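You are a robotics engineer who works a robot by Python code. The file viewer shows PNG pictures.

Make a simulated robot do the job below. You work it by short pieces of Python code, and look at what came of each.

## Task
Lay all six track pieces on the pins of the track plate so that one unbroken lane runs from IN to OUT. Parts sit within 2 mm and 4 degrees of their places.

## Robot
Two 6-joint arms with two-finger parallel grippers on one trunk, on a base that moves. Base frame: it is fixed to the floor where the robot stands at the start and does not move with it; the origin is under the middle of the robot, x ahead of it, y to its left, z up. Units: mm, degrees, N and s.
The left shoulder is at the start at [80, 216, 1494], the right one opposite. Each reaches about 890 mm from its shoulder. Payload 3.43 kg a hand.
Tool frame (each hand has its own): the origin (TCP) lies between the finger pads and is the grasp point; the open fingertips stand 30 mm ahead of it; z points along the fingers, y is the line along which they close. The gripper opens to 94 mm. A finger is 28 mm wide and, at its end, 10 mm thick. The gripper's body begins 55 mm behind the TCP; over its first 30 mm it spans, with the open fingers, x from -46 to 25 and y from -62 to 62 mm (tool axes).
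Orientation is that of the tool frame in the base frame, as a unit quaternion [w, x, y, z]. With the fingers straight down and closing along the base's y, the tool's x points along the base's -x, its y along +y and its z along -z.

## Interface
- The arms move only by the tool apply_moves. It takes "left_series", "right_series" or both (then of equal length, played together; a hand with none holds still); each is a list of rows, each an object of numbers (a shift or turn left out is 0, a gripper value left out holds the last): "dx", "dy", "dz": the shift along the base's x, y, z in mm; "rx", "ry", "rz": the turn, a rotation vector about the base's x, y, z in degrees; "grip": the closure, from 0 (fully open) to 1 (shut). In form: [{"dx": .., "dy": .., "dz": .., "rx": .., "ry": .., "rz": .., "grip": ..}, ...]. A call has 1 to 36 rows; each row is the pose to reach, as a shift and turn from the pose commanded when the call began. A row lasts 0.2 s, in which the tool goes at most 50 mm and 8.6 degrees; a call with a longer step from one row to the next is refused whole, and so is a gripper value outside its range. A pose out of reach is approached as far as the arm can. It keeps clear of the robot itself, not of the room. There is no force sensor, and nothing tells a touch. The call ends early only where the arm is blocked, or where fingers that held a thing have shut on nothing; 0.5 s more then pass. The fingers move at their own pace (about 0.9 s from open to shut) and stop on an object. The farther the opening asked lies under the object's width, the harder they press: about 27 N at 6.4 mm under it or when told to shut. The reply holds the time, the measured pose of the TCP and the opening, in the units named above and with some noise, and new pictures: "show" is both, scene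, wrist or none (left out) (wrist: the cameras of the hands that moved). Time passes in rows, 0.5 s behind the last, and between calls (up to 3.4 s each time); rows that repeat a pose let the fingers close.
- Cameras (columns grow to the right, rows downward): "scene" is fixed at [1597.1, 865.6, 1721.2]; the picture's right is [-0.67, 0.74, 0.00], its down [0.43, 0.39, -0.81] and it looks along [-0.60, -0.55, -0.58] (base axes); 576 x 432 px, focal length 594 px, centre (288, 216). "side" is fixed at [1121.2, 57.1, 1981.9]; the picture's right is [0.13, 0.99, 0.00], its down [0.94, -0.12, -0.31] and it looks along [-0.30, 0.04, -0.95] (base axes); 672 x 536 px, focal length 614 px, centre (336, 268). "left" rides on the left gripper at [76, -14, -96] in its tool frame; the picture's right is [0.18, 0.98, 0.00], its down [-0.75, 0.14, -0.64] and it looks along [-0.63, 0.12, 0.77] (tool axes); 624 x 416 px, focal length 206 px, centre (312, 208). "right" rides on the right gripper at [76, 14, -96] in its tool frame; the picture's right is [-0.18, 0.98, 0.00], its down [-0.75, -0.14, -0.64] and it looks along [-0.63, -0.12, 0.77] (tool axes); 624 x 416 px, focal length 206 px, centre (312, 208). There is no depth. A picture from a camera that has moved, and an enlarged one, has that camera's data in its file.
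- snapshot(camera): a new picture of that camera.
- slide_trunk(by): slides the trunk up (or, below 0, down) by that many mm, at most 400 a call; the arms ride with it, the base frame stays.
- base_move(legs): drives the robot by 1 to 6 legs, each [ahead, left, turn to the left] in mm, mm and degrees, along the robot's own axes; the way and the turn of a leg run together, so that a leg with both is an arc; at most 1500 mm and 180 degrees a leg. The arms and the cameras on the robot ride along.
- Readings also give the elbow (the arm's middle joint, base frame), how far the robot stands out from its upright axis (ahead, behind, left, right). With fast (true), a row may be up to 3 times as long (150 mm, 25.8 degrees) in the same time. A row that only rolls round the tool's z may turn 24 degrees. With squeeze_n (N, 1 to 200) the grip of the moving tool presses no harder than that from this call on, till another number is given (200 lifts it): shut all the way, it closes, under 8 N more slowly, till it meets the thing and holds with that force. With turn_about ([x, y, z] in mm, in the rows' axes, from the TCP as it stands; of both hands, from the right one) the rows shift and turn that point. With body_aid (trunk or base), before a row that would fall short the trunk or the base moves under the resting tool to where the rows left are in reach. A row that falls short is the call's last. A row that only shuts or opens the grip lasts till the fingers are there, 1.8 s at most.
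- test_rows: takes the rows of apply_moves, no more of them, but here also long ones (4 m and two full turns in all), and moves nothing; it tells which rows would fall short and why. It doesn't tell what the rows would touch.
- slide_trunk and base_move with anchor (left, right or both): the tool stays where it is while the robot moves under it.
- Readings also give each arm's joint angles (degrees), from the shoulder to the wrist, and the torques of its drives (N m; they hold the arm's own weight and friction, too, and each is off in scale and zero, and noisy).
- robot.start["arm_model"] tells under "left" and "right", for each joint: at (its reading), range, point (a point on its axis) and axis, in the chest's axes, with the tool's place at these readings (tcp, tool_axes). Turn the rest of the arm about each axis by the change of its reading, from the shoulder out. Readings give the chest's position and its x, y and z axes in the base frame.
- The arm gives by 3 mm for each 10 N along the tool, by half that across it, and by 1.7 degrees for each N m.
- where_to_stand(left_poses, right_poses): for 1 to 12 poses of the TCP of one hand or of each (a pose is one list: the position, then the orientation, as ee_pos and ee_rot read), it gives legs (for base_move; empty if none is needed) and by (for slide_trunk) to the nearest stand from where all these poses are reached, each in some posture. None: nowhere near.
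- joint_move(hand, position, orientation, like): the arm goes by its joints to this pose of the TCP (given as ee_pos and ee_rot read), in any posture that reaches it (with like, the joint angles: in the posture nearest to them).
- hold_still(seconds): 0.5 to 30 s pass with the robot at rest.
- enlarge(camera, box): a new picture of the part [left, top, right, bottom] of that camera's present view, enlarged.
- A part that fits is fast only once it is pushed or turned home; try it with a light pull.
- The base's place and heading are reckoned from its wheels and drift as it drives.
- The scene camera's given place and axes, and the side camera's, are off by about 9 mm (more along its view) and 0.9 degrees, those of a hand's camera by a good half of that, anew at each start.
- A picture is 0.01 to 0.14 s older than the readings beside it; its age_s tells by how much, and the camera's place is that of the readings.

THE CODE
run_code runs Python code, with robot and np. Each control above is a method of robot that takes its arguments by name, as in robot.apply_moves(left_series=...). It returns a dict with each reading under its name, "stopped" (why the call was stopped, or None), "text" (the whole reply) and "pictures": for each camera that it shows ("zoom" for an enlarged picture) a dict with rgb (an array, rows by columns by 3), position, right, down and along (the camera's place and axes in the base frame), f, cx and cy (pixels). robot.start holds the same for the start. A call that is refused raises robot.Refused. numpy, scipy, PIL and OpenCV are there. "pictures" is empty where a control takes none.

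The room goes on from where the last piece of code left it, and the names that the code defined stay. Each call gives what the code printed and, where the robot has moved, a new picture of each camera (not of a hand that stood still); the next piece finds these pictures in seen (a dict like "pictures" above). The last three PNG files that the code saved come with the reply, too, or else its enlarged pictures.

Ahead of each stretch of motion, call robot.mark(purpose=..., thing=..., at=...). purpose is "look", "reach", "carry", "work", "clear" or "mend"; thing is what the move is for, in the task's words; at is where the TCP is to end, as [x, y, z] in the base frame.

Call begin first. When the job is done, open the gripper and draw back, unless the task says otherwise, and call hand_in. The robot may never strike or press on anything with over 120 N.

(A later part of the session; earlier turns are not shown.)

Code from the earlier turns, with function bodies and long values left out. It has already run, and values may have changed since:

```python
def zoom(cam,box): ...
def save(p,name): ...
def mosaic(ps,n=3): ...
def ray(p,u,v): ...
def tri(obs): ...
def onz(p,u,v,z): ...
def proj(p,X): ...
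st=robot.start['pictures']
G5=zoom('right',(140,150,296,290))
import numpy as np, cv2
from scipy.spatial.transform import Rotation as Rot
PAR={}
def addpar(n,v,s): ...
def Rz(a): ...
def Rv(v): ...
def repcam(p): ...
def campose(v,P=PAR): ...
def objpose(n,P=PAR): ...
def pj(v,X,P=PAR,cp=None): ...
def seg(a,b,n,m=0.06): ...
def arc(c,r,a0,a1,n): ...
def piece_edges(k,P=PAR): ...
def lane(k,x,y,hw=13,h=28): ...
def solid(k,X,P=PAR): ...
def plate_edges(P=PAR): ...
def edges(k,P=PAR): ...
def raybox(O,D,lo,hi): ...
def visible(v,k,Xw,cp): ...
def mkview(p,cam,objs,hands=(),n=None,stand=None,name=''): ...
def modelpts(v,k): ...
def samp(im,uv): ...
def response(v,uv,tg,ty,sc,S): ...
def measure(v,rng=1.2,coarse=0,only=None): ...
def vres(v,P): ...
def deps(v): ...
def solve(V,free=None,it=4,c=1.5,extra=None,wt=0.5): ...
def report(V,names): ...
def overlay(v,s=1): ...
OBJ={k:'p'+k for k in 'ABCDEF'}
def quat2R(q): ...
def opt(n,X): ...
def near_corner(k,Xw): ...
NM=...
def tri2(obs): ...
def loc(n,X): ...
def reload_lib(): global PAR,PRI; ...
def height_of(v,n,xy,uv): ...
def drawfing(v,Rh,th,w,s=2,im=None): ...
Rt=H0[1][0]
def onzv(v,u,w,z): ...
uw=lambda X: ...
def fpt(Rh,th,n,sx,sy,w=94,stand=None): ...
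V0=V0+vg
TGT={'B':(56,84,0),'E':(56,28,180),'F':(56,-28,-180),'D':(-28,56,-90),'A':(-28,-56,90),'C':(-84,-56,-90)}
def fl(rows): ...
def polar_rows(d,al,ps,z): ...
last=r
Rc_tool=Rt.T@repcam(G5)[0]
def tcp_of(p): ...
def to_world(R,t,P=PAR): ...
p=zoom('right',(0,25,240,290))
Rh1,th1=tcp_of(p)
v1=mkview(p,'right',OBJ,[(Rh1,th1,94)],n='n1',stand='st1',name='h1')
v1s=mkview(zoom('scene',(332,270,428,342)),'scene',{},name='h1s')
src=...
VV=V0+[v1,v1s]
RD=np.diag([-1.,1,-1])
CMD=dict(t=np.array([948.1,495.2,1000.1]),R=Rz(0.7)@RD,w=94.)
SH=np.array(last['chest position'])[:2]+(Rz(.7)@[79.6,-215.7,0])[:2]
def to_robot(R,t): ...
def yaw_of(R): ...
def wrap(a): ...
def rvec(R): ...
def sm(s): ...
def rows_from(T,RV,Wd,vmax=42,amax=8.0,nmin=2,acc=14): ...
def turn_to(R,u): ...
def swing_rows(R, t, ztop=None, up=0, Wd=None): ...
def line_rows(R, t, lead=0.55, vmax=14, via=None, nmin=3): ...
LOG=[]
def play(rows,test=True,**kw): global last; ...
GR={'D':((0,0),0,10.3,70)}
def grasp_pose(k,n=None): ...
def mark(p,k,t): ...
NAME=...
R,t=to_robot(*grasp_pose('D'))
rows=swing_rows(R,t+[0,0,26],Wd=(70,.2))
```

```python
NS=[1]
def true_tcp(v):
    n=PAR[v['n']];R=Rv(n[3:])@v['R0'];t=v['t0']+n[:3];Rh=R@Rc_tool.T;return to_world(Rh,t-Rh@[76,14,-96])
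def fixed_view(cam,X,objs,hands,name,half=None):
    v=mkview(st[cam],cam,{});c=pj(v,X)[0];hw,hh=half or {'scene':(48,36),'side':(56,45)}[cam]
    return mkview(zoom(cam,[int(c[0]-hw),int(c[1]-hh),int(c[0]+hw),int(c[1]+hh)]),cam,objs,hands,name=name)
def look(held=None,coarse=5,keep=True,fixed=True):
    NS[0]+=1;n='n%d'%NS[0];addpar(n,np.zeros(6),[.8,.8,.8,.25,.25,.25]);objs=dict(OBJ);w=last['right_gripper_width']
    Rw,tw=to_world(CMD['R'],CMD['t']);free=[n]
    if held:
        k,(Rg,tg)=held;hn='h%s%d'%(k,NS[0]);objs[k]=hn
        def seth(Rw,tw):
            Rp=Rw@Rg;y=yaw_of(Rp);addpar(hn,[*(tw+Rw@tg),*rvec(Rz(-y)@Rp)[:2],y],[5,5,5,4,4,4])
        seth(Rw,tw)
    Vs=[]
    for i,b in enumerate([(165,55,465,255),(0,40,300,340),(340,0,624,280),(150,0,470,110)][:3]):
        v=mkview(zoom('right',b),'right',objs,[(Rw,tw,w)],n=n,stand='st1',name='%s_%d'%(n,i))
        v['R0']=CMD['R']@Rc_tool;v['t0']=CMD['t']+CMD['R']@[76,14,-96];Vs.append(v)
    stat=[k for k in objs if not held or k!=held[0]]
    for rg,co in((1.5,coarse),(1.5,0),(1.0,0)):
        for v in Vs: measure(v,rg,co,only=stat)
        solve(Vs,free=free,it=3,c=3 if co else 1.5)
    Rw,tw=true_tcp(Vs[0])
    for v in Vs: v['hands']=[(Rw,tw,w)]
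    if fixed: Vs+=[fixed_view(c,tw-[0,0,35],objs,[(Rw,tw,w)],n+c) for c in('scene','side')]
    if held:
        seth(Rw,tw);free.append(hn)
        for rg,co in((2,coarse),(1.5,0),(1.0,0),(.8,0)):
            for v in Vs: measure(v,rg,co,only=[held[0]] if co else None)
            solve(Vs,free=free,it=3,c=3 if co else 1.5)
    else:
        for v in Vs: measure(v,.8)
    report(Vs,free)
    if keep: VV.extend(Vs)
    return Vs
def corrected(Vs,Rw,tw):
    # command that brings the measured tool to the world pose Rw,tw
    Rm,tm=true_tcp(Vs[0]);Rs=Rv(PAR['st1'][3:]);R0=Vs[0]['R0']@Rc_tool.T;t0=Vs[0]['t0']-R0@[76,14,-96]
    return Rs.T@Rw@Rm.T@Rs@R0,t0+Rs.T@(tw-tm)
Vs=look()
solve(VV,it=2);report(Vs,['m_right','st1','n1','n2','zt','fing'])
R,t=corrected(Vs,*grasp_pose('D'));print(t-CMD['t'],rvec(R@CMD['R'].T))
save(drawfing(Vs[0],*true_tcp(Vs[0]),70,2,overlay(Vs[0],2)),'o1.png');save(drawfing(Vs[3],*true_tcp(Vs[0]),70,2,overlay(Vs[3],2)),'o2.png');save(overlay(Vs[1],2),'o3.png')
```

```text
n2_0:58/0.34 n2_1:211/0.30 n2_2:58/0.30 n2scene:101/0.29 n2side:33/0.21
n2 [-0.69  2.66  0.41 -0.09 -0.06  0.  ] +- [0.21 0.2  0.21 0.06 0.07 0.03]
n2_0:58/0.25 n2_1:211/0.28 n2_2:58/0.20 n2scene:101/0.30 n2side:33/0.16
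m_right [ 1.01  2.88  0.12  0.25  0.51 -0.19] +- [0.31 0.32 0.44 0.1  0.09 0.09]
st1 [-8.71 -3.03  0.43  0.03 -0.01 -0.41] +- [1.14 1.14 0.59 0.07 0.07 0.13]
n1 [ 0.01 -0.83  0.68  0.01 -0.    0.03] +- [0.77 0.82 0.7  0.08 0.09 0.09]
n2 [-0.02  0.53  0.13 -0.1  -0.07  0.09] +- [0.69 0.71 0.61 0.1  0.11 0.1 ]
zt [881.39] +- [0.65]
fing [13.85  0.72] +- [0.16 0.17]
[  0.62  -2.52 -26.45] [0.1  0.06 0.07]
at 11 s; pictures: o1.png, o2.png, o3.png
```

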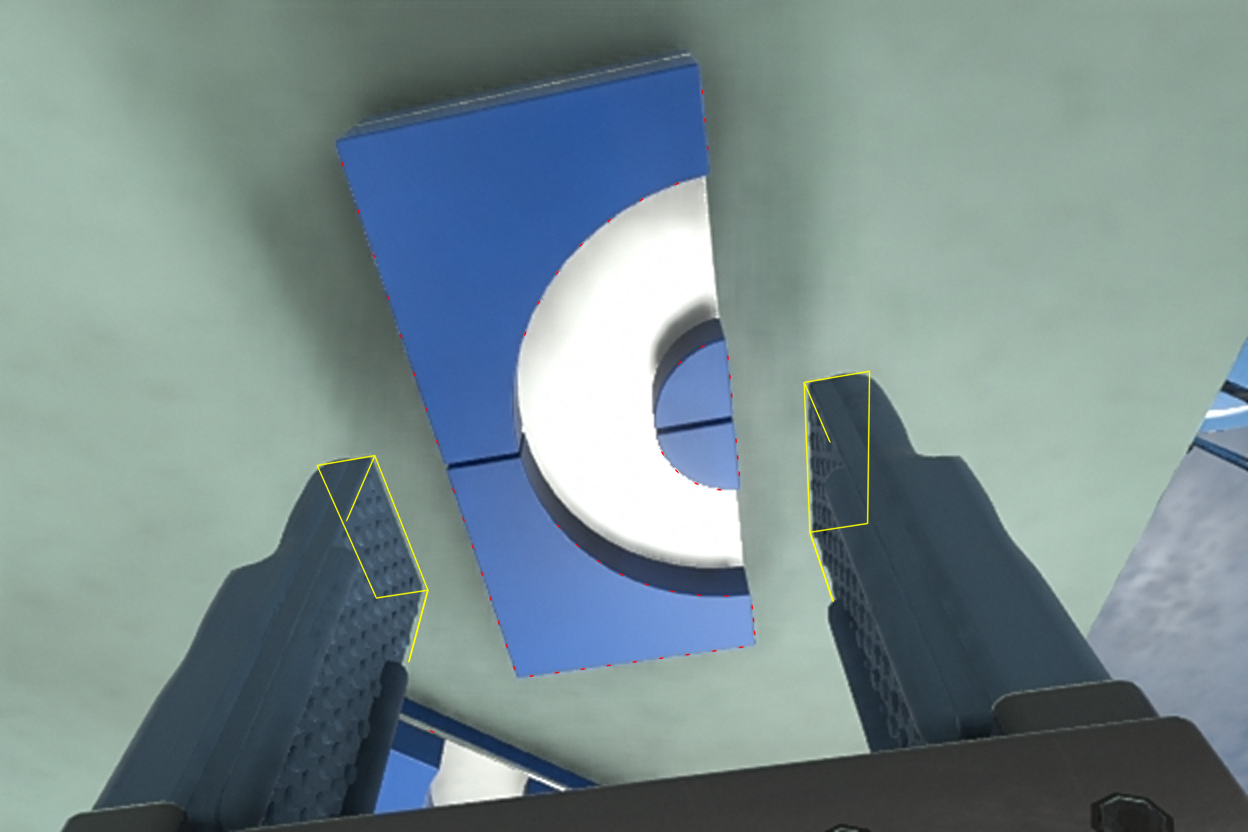

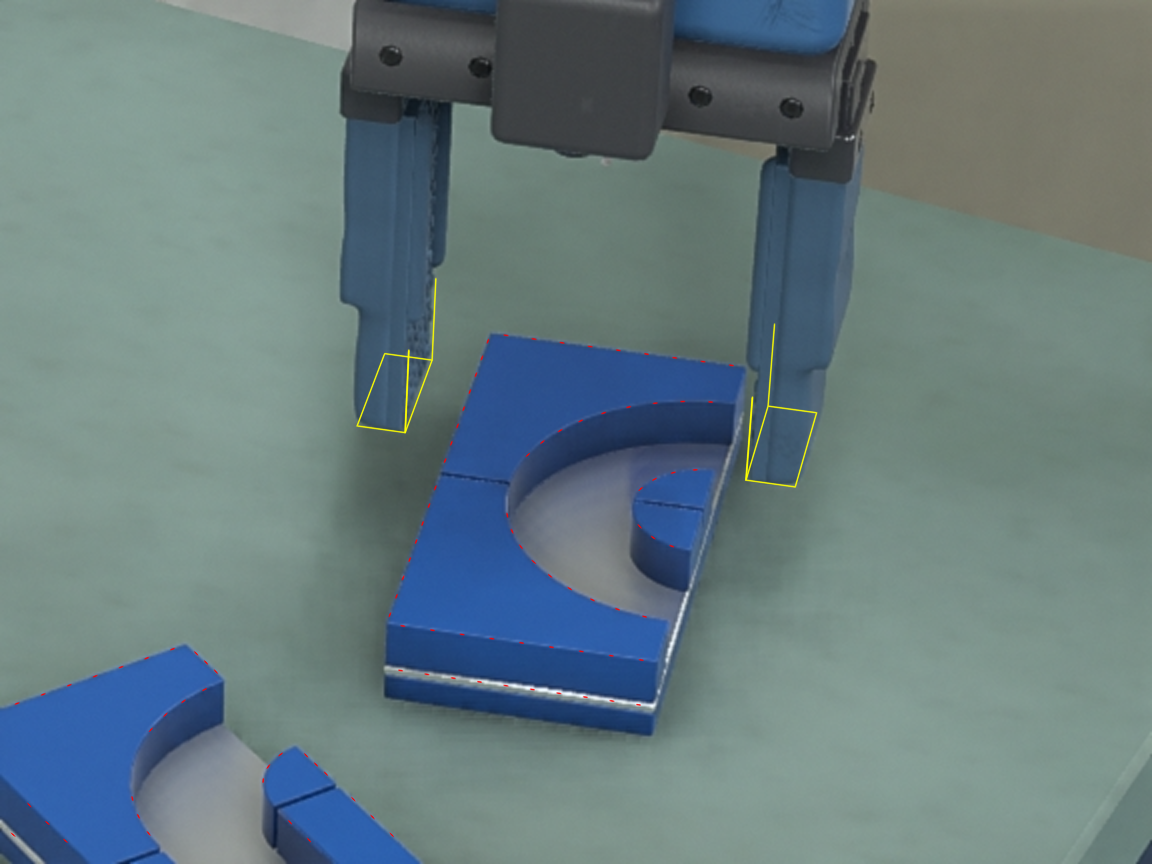

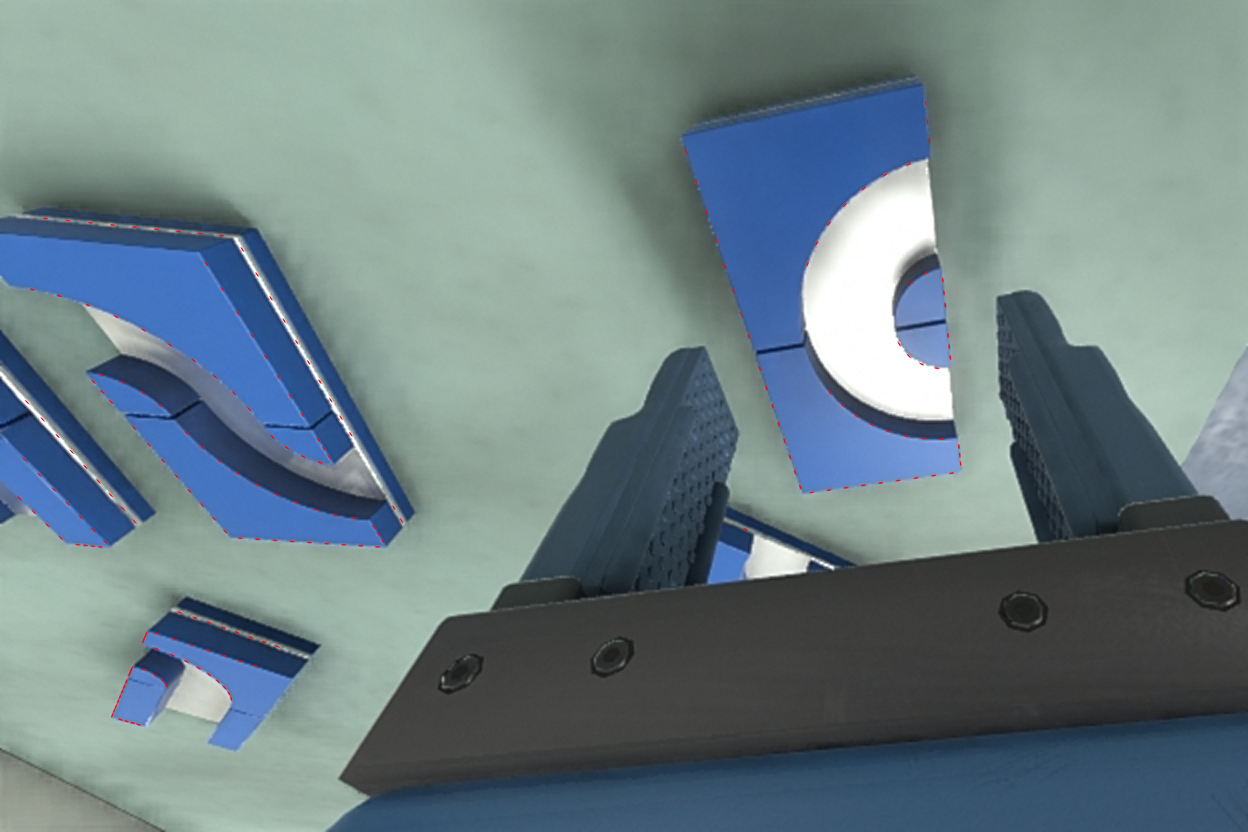

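```python
def grasp(k,Vs,**kw):
    R,t=corrected(Vs,*grasp_pose(k));rows=line_rows(R,t);rows.append(dict(rows[-1],grip=1.0))
    mark('reach',k,t);play(rows,**kw)
def nominal_hold(k):
    Rw,tw=grasp_pose(k,'p'+k);R,t=objpose('p'+k);return Rw.T@R,Rw.T@(t-tw)
def hold_of(Vs,k):
    Rw,tw=true_tcp(Vs[0]);R,t=objpose(Vs[0]['objs'][k]);h=(Rw.T@R,Rw.T@(t-tw))
    print('in hand',h[1],'turn',rvec(h[0]@nominal_hold(k)[0].T));return h
grasp('D',Vs)
Vs=look(('D',nominal_hold('D')),coarse=3);HOLD=hold_of(Vs,'D');print(PAR['pD'],PAR['zt'])
save(overlay(Vs[0],2),'o1.png');save(overlay(Vs[3],2),'o2.png')
```

```text
5 rows; stopped None t 13.4 read-cmd [ 0.97  0.02 -0.79] [0.01 0.06 0.01] w 54.5 
  q [88.3, -12.2, 0.0, 107.7, -0.1, -95.6, -114.9] tq [0.13, 6.19, -0.62, 6.35, -0.28, -0.08, 0.01] [-826.0, 14.0]
n3_0:36/0.29 n3_1:159/0.39 n3_2:36/0.26 n3scene:124/0.37 n3side:27/0.17
n3 [0.03 0.39 0.31 0.08 0.13 0.09] +- [0.23 0.26 0.25 0.09 0.07 0.04]
hD3 [603.5  165.88 881.41  -0.04   0.02  27.  ] +- [0.15 0.14 0.15 0.35 0.14 0.11]
in hand [-0.33 -0.02 40.28] turn [ 0.3  -0.07 -0.03]
[603.6  165.45  26.97] [881.39]
at 13 s; pictures: scene, right, side, o1.png, o2.png
```

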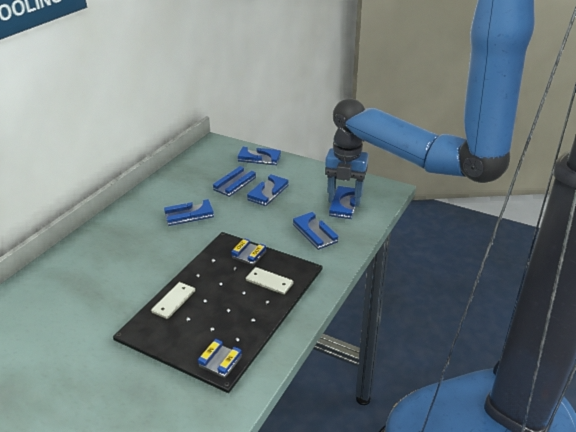

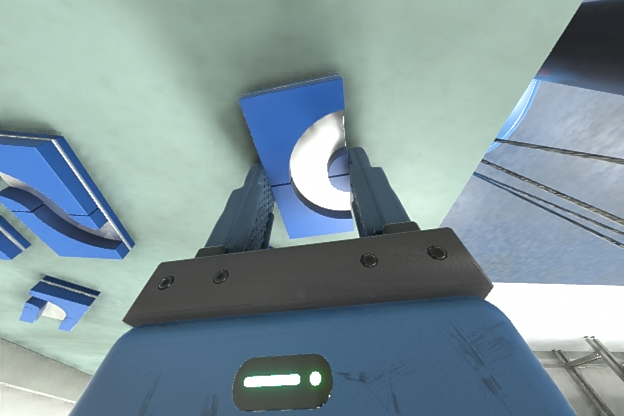

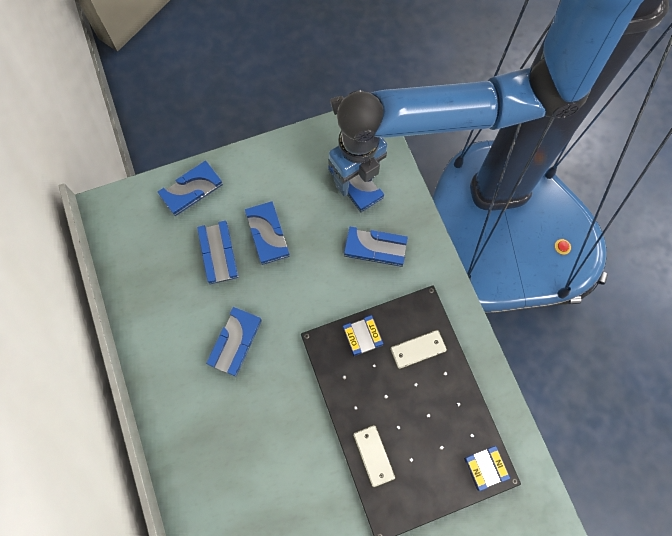

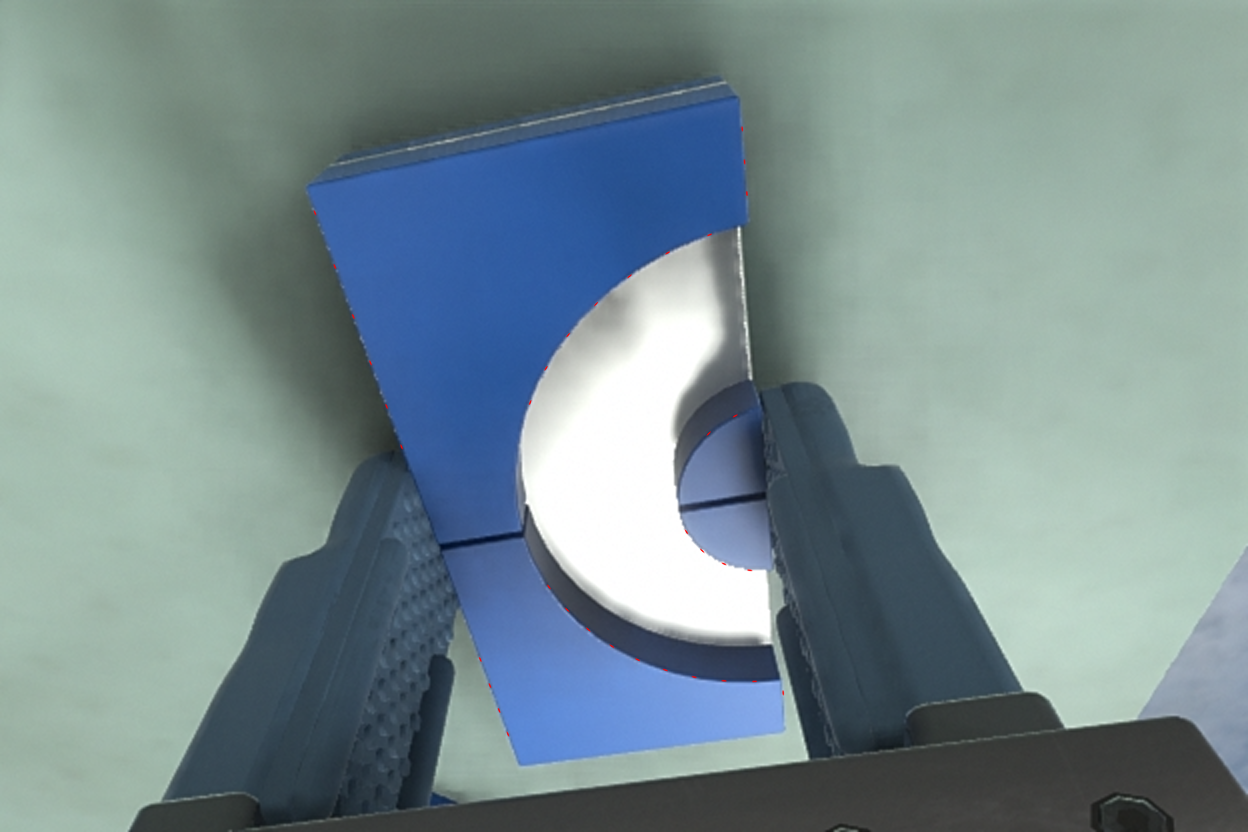

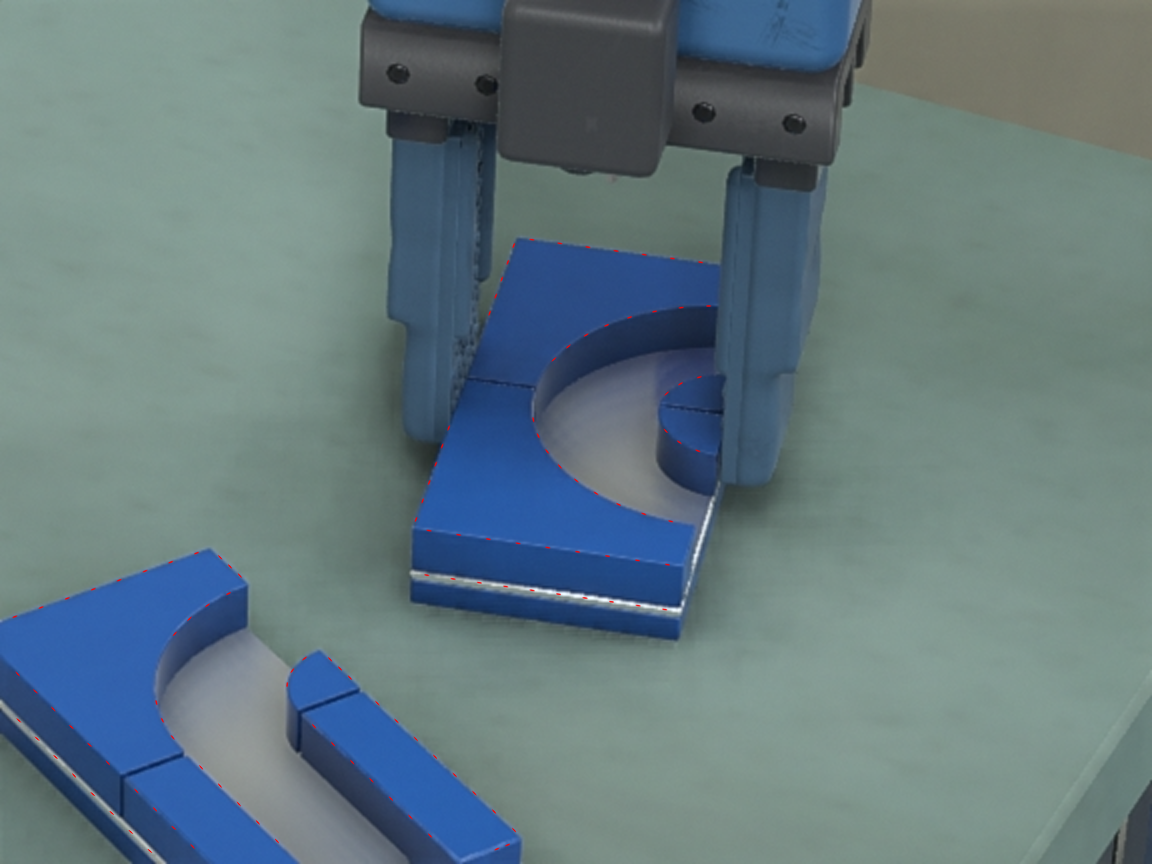

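```python
def target(k,off=(0,0,0)):
    R,t=objpose('plate');x,y,a=TGT[k];return R@Rz(a),t+R@(np.array([x,y,0.])+off)
def tool_for(RT,hold):
    Rw=RT[0]@hold[0].T;return Rw,RT[1]-Rw@hold[1]
def boxes(skip=()):
    B=[];R,t=objpose('plate')
    for nm,c,h in[('plate',(0,0,-6),(185,130,6)),('pins',(0,0,0),(87,87,4.5)),('OUT',(-140,-28,9),(27.5,27.5,9)),('IN',(140,84,9),(27.5,27.5,9)),('blk',(-84,56,4),(20,46,4)),('blk',(56,-84,4),(46,20,4))]: B.append((nm,R,t+R@c,np.array(h)))
    for k in 'ABCDEF':
        if k not in skip: R,t=objpose(OBJ[k]);B.append((k,R,t+R@[0,0,9],np.array([55.5,27.5,9])))
    return B
def clearance(rows,held=None,w=70,skip=()):
    pts=[[x,y*s,30] for x in(-14,0,14) for y in(w/2,w/2+10) for s in(-1,1)]
    if held:
        k,(Rg,tg)=held;skip=tuple(skip)+(k,);pts+=[tg+Rg@[x,y,0] for x in np.linspace(-55.5,55.5,12) for y in np.linspace(-27.5,27.5,6)]
    pts=np.array(pts);B=boxes(skip);out=[];A=np.array([[0]*6]+[[r.get(n,0) for n in('dx','dy','dz','rx','ry','rz')] for r in rows])
    for a,b in zip(A[:-1],A[1:]):
        m=[]
        for s in(.25,.5,.75,1):
            c=a+(b-a)*s;R,t=to_world(Rv(c[3:])@CMD['R'],CMD['t']+c[:3]);X=pts@R.T+t
            m+=[(np.linalg.norm(np.maximum(abs((X-tb)@Rb)-h,0),axis=1).min(),nm) for nm,Rb,tb,h in B]
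        out.append('%.0f%s'%min(m))
    return ' '.join(out)
zt=PAR['zt'][0]
R,t=to_robot(*tool_for(target('D',(0,0,15)),nominal_hold('D')))
rows=swing_rows(R,t,ztop=CMD['t'][2]+55,up=1);c=clearance(rows,('D',HOLD),55);print(c)
import re
def cmin(c): return min(int(x) for x in re.findall(r'\d+',c))
assert cmin(c)>=8
mark('carry','D',t-[0,0,15]);play(rows)
Vs=look(('D',HOLD),coarse=4);HOLD=hold_of(Vs,'D')
def err(k,n):
    R,t=objpose(n);Rp,tp=objpose('plate');Rt_,tt=target(k);e=(Rp.T@(t-tt),rvec(Rp.T@R@Rt_.T@Rp));print(k,'off its place',*e);return e
err('D',Vs[0]['objs']['D'])
save(overlay(Vs[0],2),'o1.png');save(overlay(Vs[3],2),'o2.png');save(overlay(Vs[1],2),'o3.png')
```

```text
38E 38E 40E 37E 37E 37E 37E 37E 34OUT 24OUT 24OUT 24OUT 24OUT 22OUT 22blk 14blk 10pins
17 rows; stopped None t 17.7 read-cmd [ 2.13  1.64 -0.6 ] [-0.15  0.14  0.23] w 54.5 
  q [26.6, 15.4, 0.0, 81.1, -0.2, -96.5, 50.4] tq [0.59, 17.79, -0.51, 6.95, -0.09, -0.2, -0.12] [-826.0, 14.0]
n4_0:69/0.22 n4_1:157/0.44 n4_2:108/0.25 n4scene:84/0.25 n4side:23/0.14
n4 [ 0.17  0.52  0.2  -0.07  0.1   0.16] +- [0.16 0.18 0.11 0.07 0.04 0.03]
hD4 [998.17 242.57 909.14  -0.51  -0.21 -76.7 ] +- [0.15 0.18 0.2  0.37 0.19 0.11]
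in hand [-0.43 -0.1  40.34] turn [ 0.39 -0.17  0.03]
D off its place [ 0.11 -0.1  15.24] [-0.21  0.51  0.12]
at 18 s; pictures: scene, right, side, o1.png, o2.png, o3.png
```

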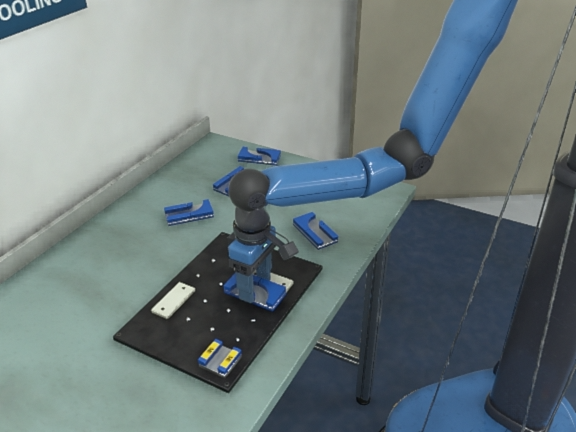

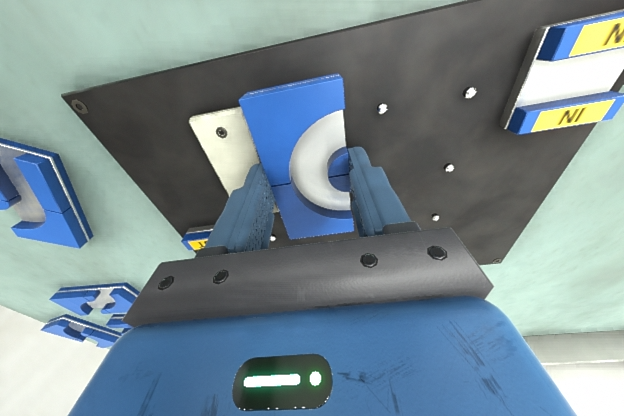

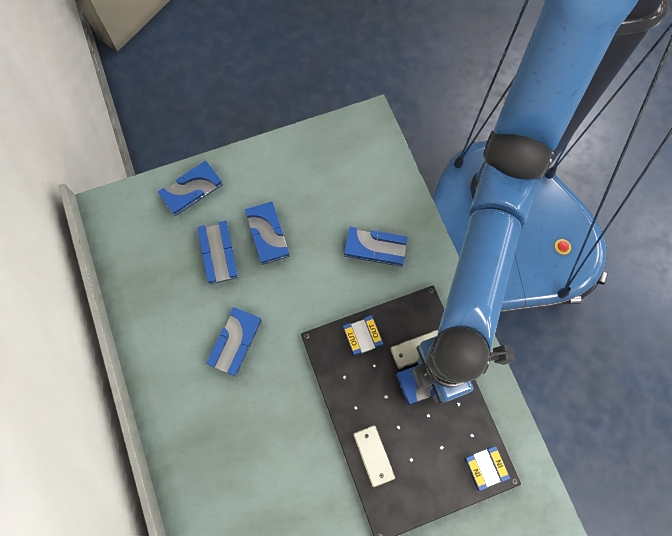

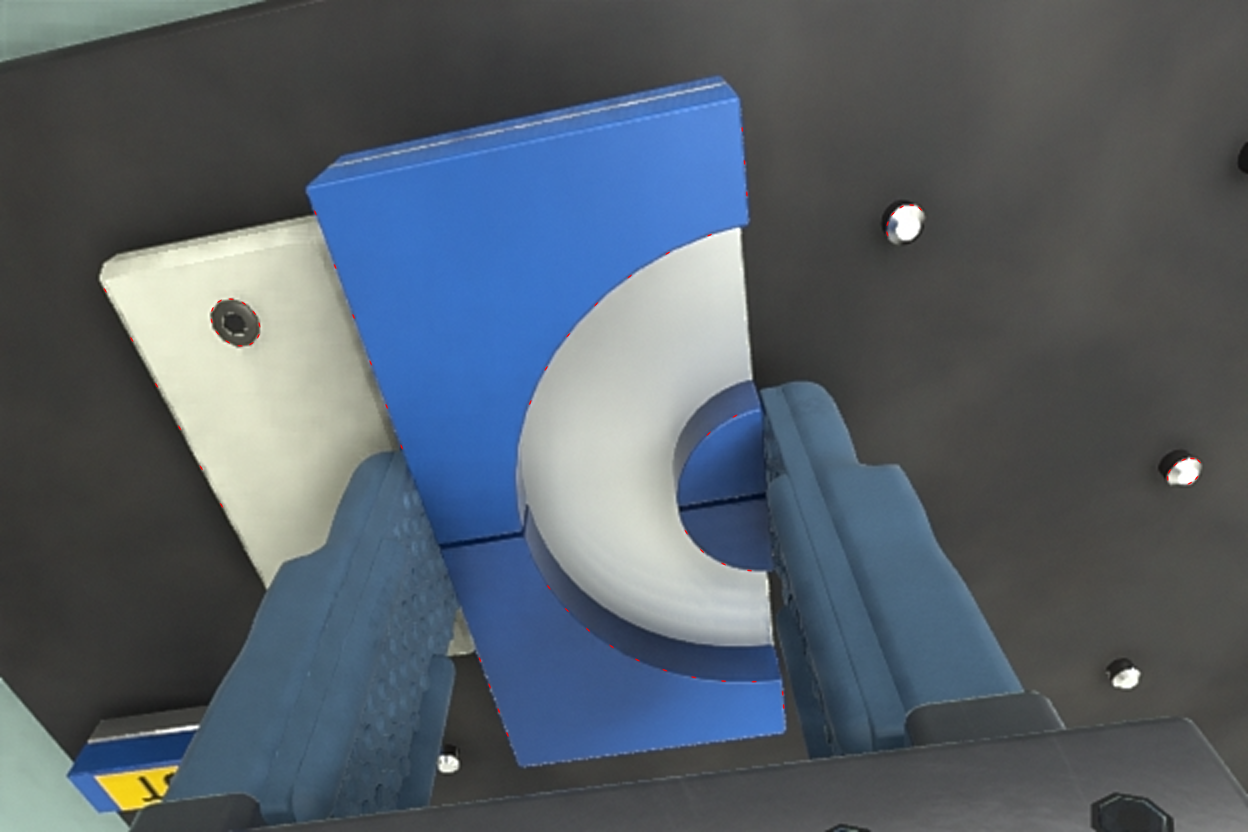

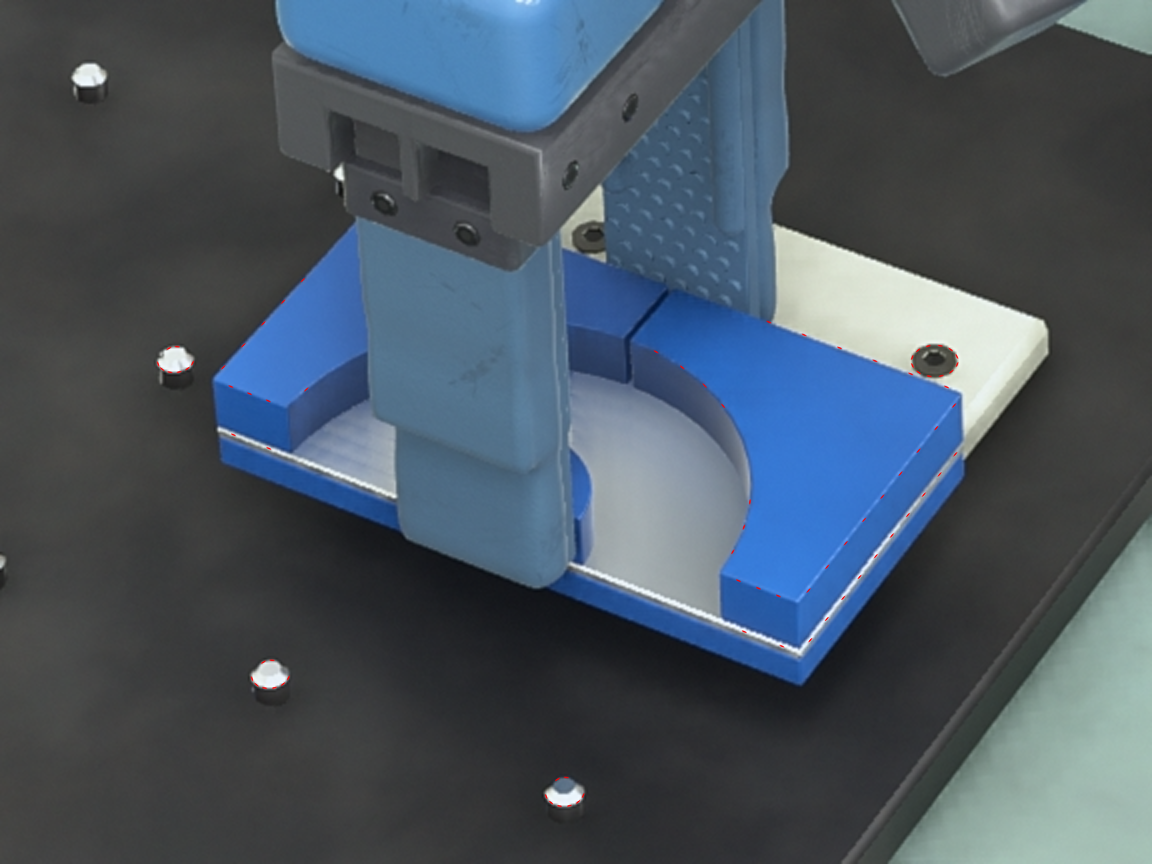

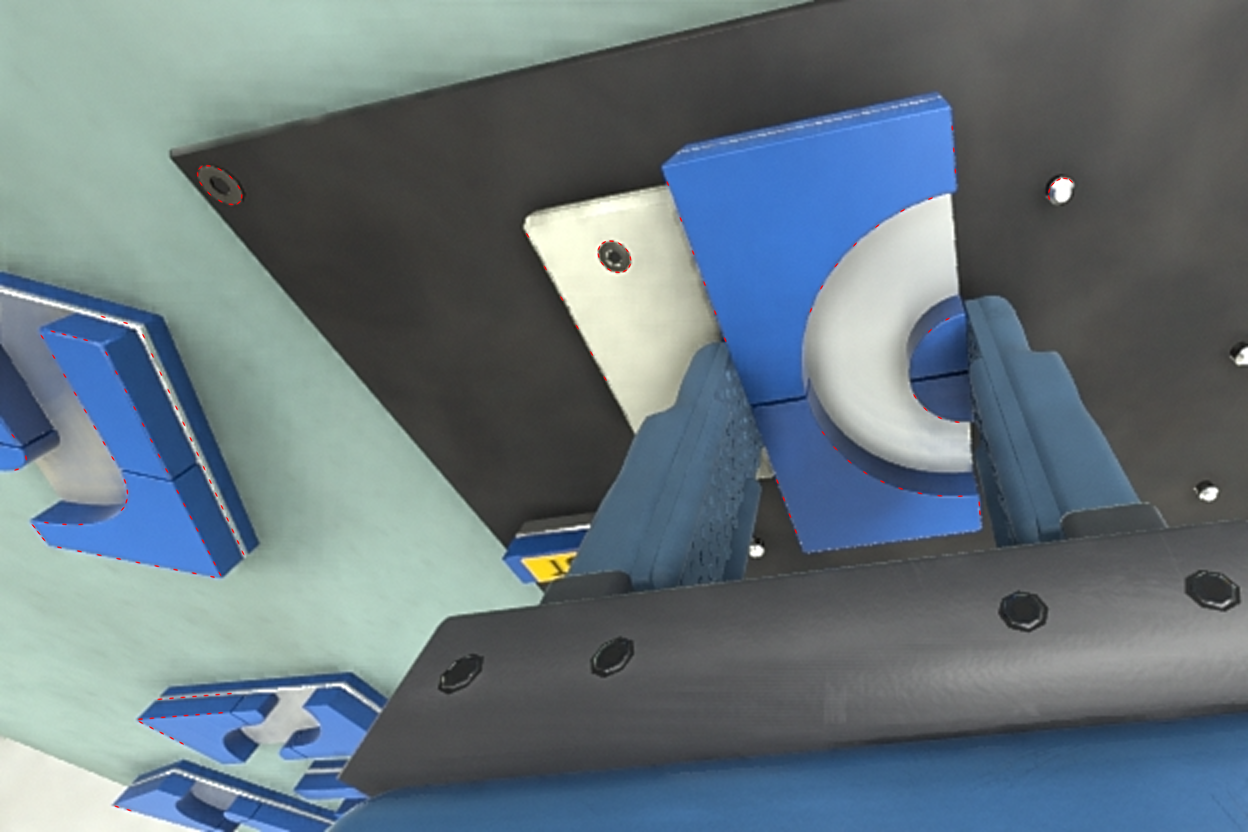

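```python
def place_cmd(k,Vs,off=(0,0,-.8),tiltgain=.5):
    R,t=objpose(Vs[0]['objs'][k]);Rt_,tt=target(k,off);e=rvec(R@Rt_.T);Rg=Rv([e[0]*(1-tiltgain),e[1]*(1-tiltgain),0])@Rt_
    Rw,tw=true_tcp(Vs[0]);h=(Rw.T@R,Rw.T@(t-tw))
    R,t=corrected(Vs,*tool_for((Rg,tt),h));print('move',t-CMD['t'],rvec(R@CMD['R'].T));return R,t
R,t=place_cmd('D',Vs);mark('carry','D',t);play(line_rows(R,t,lead=.4,vmax=5))
Vs=look(('D',HOLD),coarse=3);HOLD=hold_of(Vs,'D');err('D',Vs[0]['objs']['D'])
save(overlay(Vs[3],2),'o2.png')
```

```text
move [ -0.29  -0.05 -16.04] [ 0.16 -0.22 -0.12]
5 rows; stopped None t 19.0 read-cmd [0.32 0.69 0.15] [ 0.16 -0.16  0.1 ] w 54.5 
  q [27.0, 15.1, 0.0, 78.8, 0.4, -93.7, 50.2] tq [0.46, 16.67, -0.57, 6.38, -0.47, -0.76, -0.15] [-826.0, 14.0]
n5_0:66/0.29 n5_1:152/0.57 n5_2:94/0.28 n5scene:91/0.28 n5side:24/0.18
n5 [-1.02  0.32  1.39  0.11 -0.21  0.17] +- [0.16 0.16 0.11 0.07 0.04 0.03]
hD5 [997.59 242.88 894.14  -0.02   0.04 -76.79] +- [0.15 0.18 0.21 0.37 0.19 0.11]
in hand [-0.42 -0.13 40.28] turn [ 0.5  -0.12  0.01]
D off its place [-0.38  0.33  0.23] [0.04 0.02 0.04]
at 19 s; pictures: scene, right, side, o2.png
```

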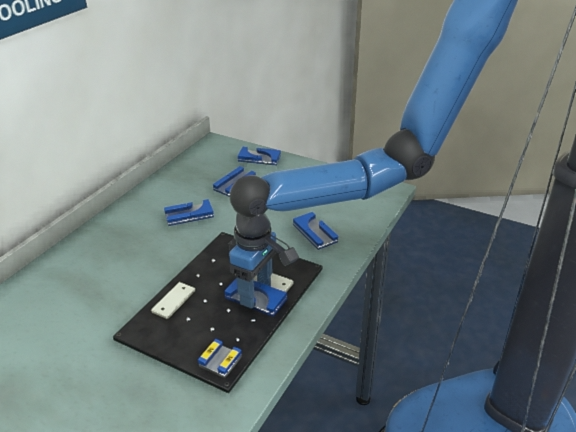

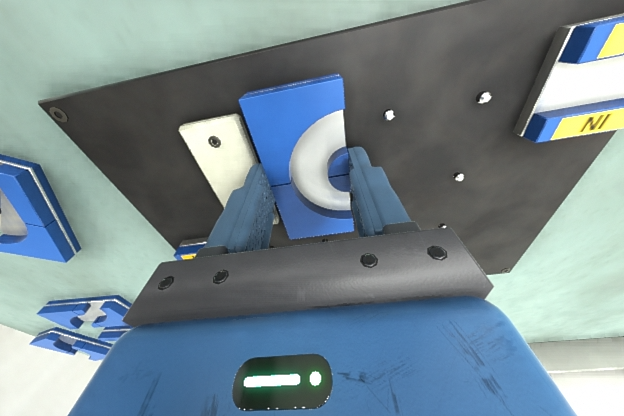

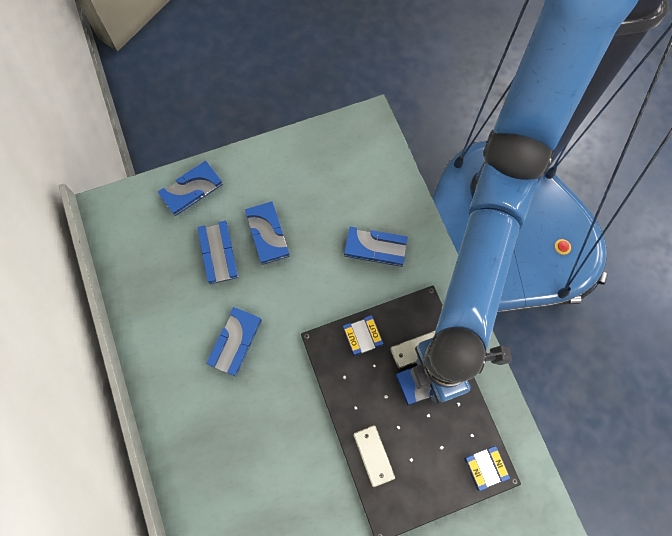

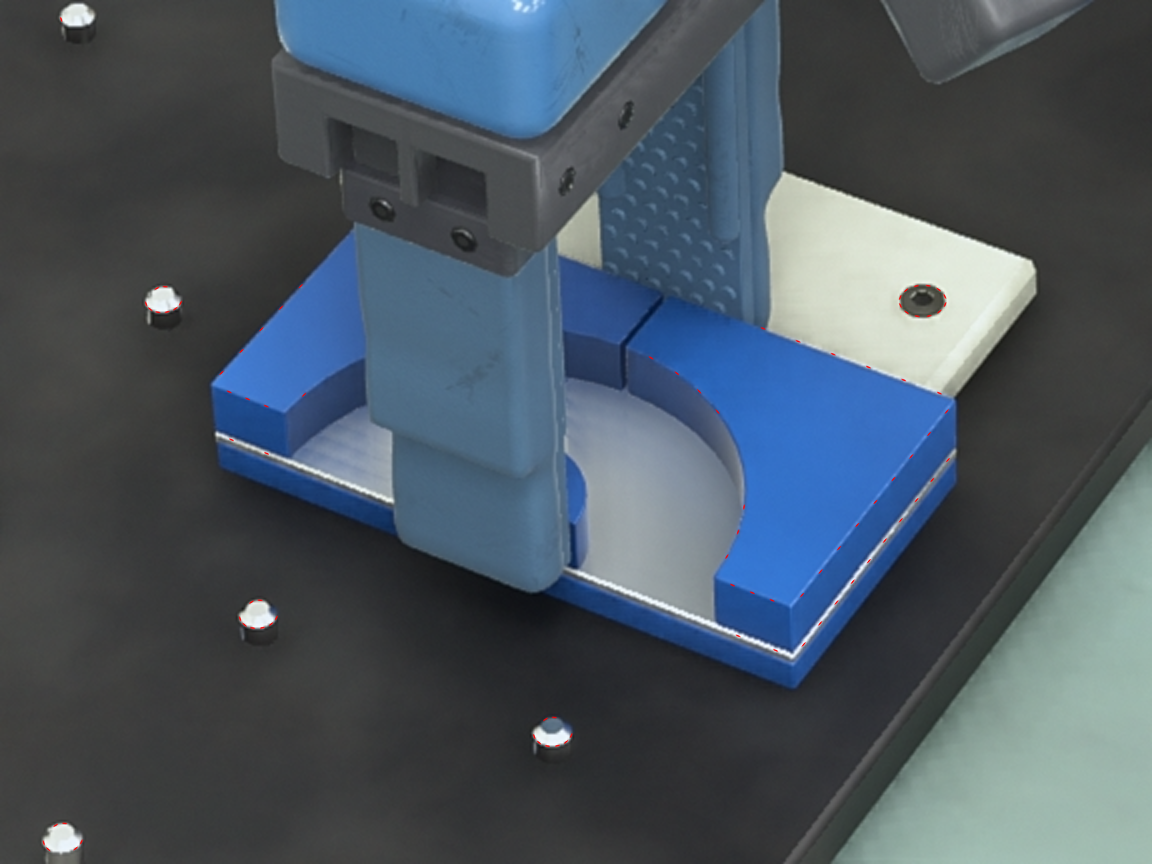

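```python
GR['E']=((0,0),180,7,70)
def placed(k):
    x,y,a=TGT[k];addpar('on_'+k,[x,y,0,0,0,a],[2,2,2,2,2,2]);OBJ[k]='on_'+k
def release_to(k,w,k2,ztop=None,hover=24):
    placed(k);mark('clear',k,CMD['t']);play([dict(grip=1-w/94)],test=False)
    if k2: reach(k2,w,ztop,hover)
def reach(k2,w,ztop=None,hover=24,up=1):
    R,t=to_robot(*grasp_pose(k2));w2=GR[k2][3]
    rows=swing_rows(R,t+[0,0,hover],ztop=(ztop or CMD['t'][2]+36) if up else None,up=up,Wd=(w2,.3) if w2!=w else None);print(clearance(rows,None,w))
    mark('reach',k2,t);play(rows)
def survey(keys,keep=True):
    Rw,tw=to_world(CMD['R'],CMD['t']);Vn=[]
    for k in keys:
        Vn+=[fixed_view(c,objpose(OBJ[k])[1]+[0,0,9],OBJ,[(Rw,tw,last['right_gripper_width'])],'sv'+k+c) for c in('scene','side')]
    free=[OBJ[k] for k in keys]
    for rg in(1.5,.8,.45):
        for v in Vn: measure(v,rg)
        solve(Vn,free=free,it=3)
    report(Vn,[])
    for k in keys: err(k,OBJ[k])
    if keep: VV.extend(Vn)
    return Vn
release_to('D',70,'E')
Vn=survey('D');Vs=look()
R,t=corrected(Vs,*grasp_pose('E'));print(t-CMD['t'],rvec(R@CMD['R'].T))
save(overlay(Vs[0],2),'o1.png');save(overlay(Vn[0],2),'o2.png')
```

```text
1 rows; stopped None t 20.4 read-cmd [ 0.42  0.99 -1.25] [0.14 0.   0.1 ] w 69.7 
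  q [26.9, 15.2, 0.0, 78.4, 0.4, -93.5, 50.2] tq [0.28, 17.61, -0.43, 6.54, -0.08, -0.2, -0.03] [-826.0, 14.0]
3blk 10D 25D 27D 32D 39blk 40E 33E 21E 15E
10 rows; stopped None t 22.9 read-cmd [0.08 1.31 0.36] [ 0.   -0.17  0.05] w 69.7 
  q [60.9, -9.4, 0.0, 109.1, 0.2, -99.6, 47.4] tq [0.38, 8.15, -0.38, 6.33, -0.2, -0.1, -0.13] [-826.0, 14.0]
svDscene:159/0.27 svDside:114/0.29
D off its place [-0.36  0.27 -0.45] [-0.01 -0.02 -0.03]
n6_0:48/0.20 n6_1:48/0.25 n6_2:85/0.34 n6scene:81/0.53 n6side:23/0.19
n6 [-0.56  0.84  1.73 -0.07 -0.24  0.13] +- [0.3  0.32 0.24 0.11 0.08 0.06]
[  0.01  -0.64 -25.66] [ 0.07  0.24 -0.13]
at 23 s; pictures: scene, right, side, o1.png, o2.png
```

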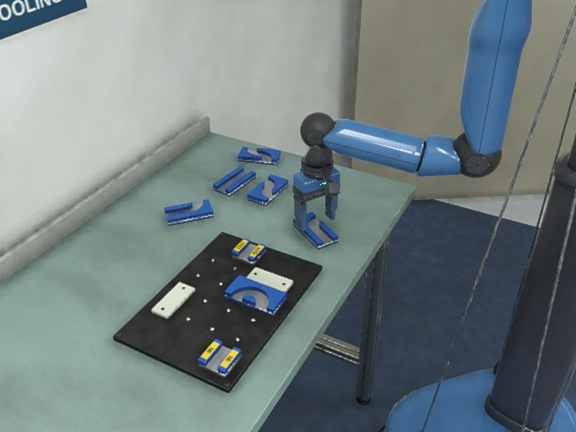

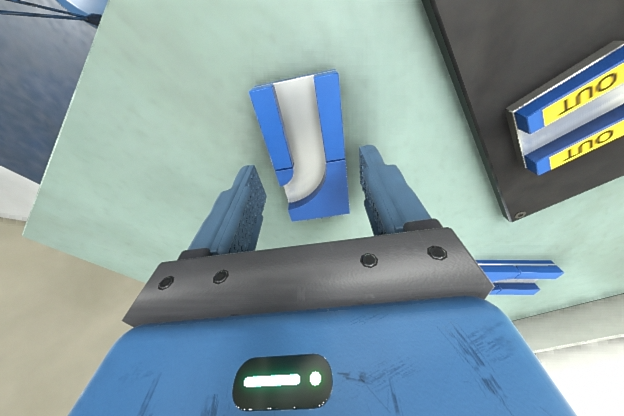

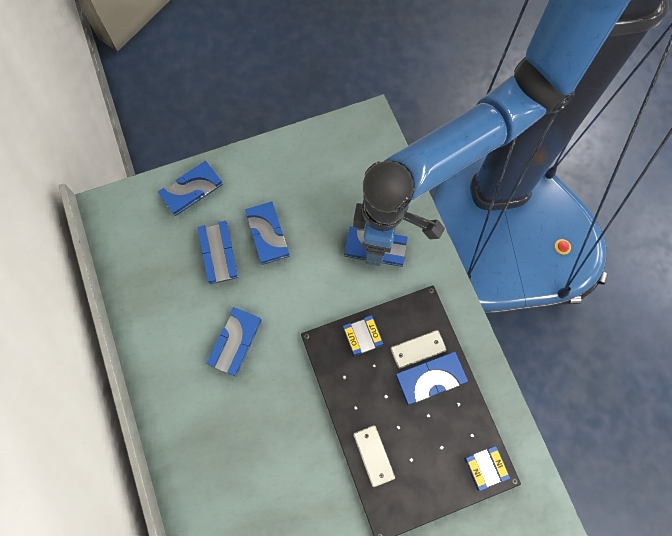

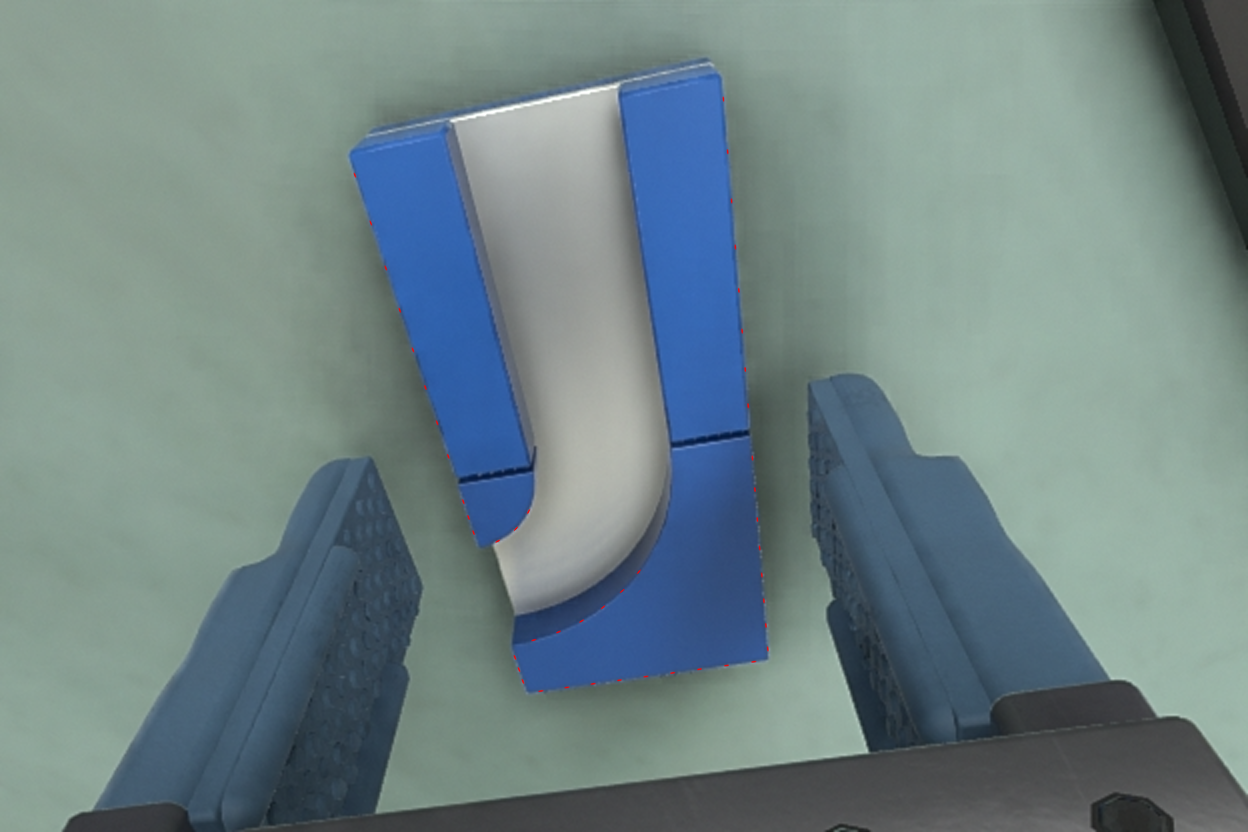

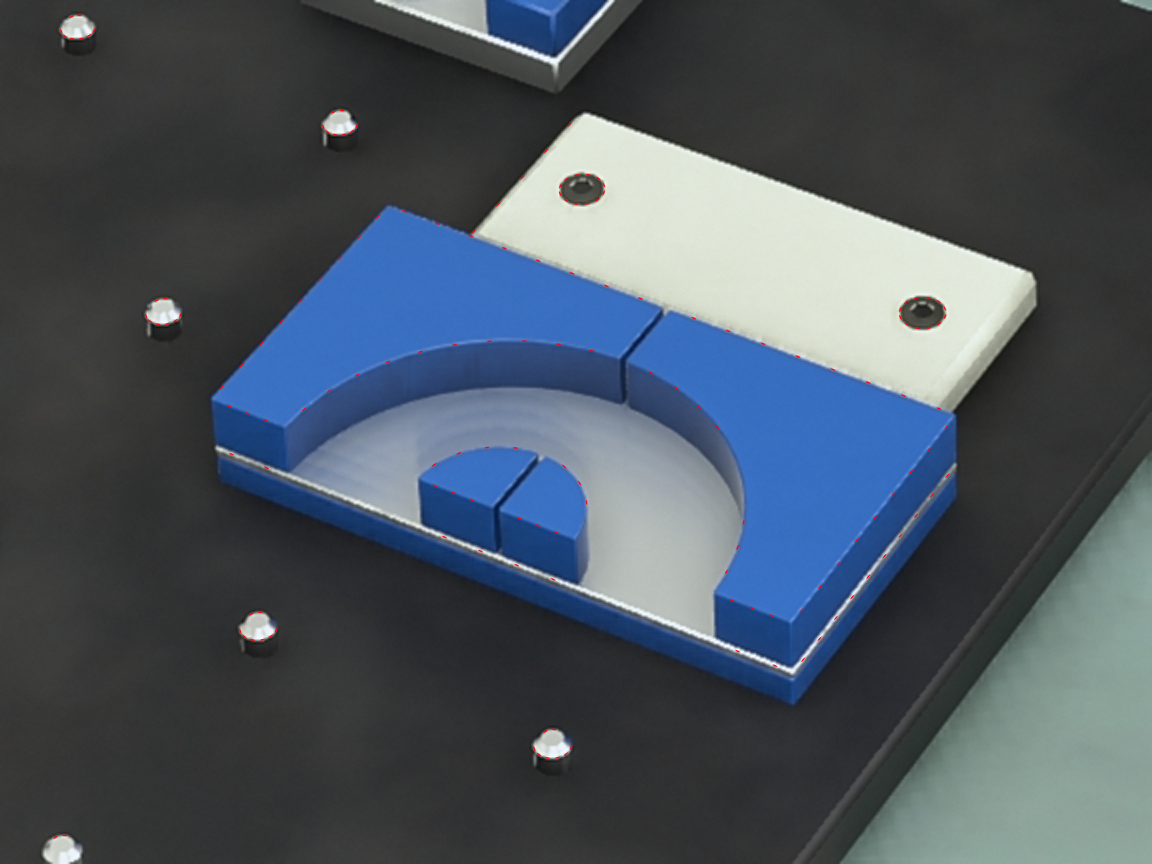

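```python
grasp('E',Vs)
Vs=look(('E',nominal_hold('E')),coarse=3);HOLD=hold_of(Vs,'E')
assert 52<last['right_gripper_width']<56 and np.linalg.norm(HOLD[1]-nominal_hold('E')[1])<2.5
def carry(k,off,lift=55):
    global Vs,HOLD
    h=(nominal_hold(k)[0]@Rz(yaw_of(nominal_hold(k)[0].T@HOLD[0])),HOLD[1])
    R,t=to_robot(*tool_for(target(k,off),h))
    rows=swing_rows(R,t,ztop=CMD['t'][2]+lift,up=1);c=clearance(rows,(k,HOLD),last['right_gripper_width']);print(c)
    assert cmin(c)>=5
    mark('carry',k,to_robot(*tool_for(target(k),h))[1]);play(rows)
    Vs=look((k,HOLD),coarse=4);HOLD=hold_of(Vs,k);err(k,Vs[0]['objs'][k])
    save(overlay(Vs[0],2),'o1.png');save(overlay(Vs[3],2),'o2.png')
carry('E',(1.5,-1.5,24))
```

```text
5 rows; stopped None t 25.6 read-cmd [1.47 0.05 1.11] [0.26 0.11 0.08] w 54.9 
  q [60.8, -9.0, 0.0, 104.1, -0.1, -95.6, 47.7] tq [-0.03, 7.63, -0.39, 6.62, -0.07, -0.12, 0.01] [-826.0, 14.0]
n7_0:30/0.23 n7_1:30/0.29 n7_2:53/0.43 n7scene:64/0.37 n7side:16/0.45
n7 [-0.2   0.28  1.57  0.06  0.01  0.01] +- [0.39 0.35 0.25 0.13 0.12 0.09]
hE7 [740.4  184.81 881.33  -0.21   0.08  71.7 ] +- [0.2  0.18 0.23 0.37 0.22 0.14]
in hand [ 0.29  0.01 36.91] turn [-0.5  -0.13  0.17]
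54plate 54plate 57plate 50plate 43plate 34OUT 23OUT 23OUT 23OUT 23OUT 23OUT 24OUT 23D 23D 23D 22D 20D 15D 10D 7D
20 rows; stopped None t 30.1 read-cmd [ 0.12 -0.22 -1.  ] [-0.01  0.33 -0.19] w 54.9 
  q [23.4, 31.6, 0.0, 56.9, -0.1, -88.7, -36.3] tq [0.42, 23.54, -0.28, 6.75, -0.1, -0.12, 0.0] [-826.0, 14.0]
n8_0:70/0.30 n8_1:87/0.35 n8_2:70/0.26 n8scene:113/0.27 n8side:37/0.27
n8 [ 0.16 -0.58  0.83  0.    0.21 -0.06] +- [0.29 0.29 0.19 0.09 0.12 0.05]
hE8 [1087.75  232.8   918.56   -0.48   -0.03 -166.9 ] +- [0.14 0.17 0.16 0.36 0.2  0.11]
in hand [ 0.21  0.03 36.8 ] turn [-0.42 -0.18  0.18]
E off its place [ 1.11 -2.03 24.66] [ 0.48  0.03 -0.07]
at 30 s; pictures: scene, right, side, o1.png, o2.png
```

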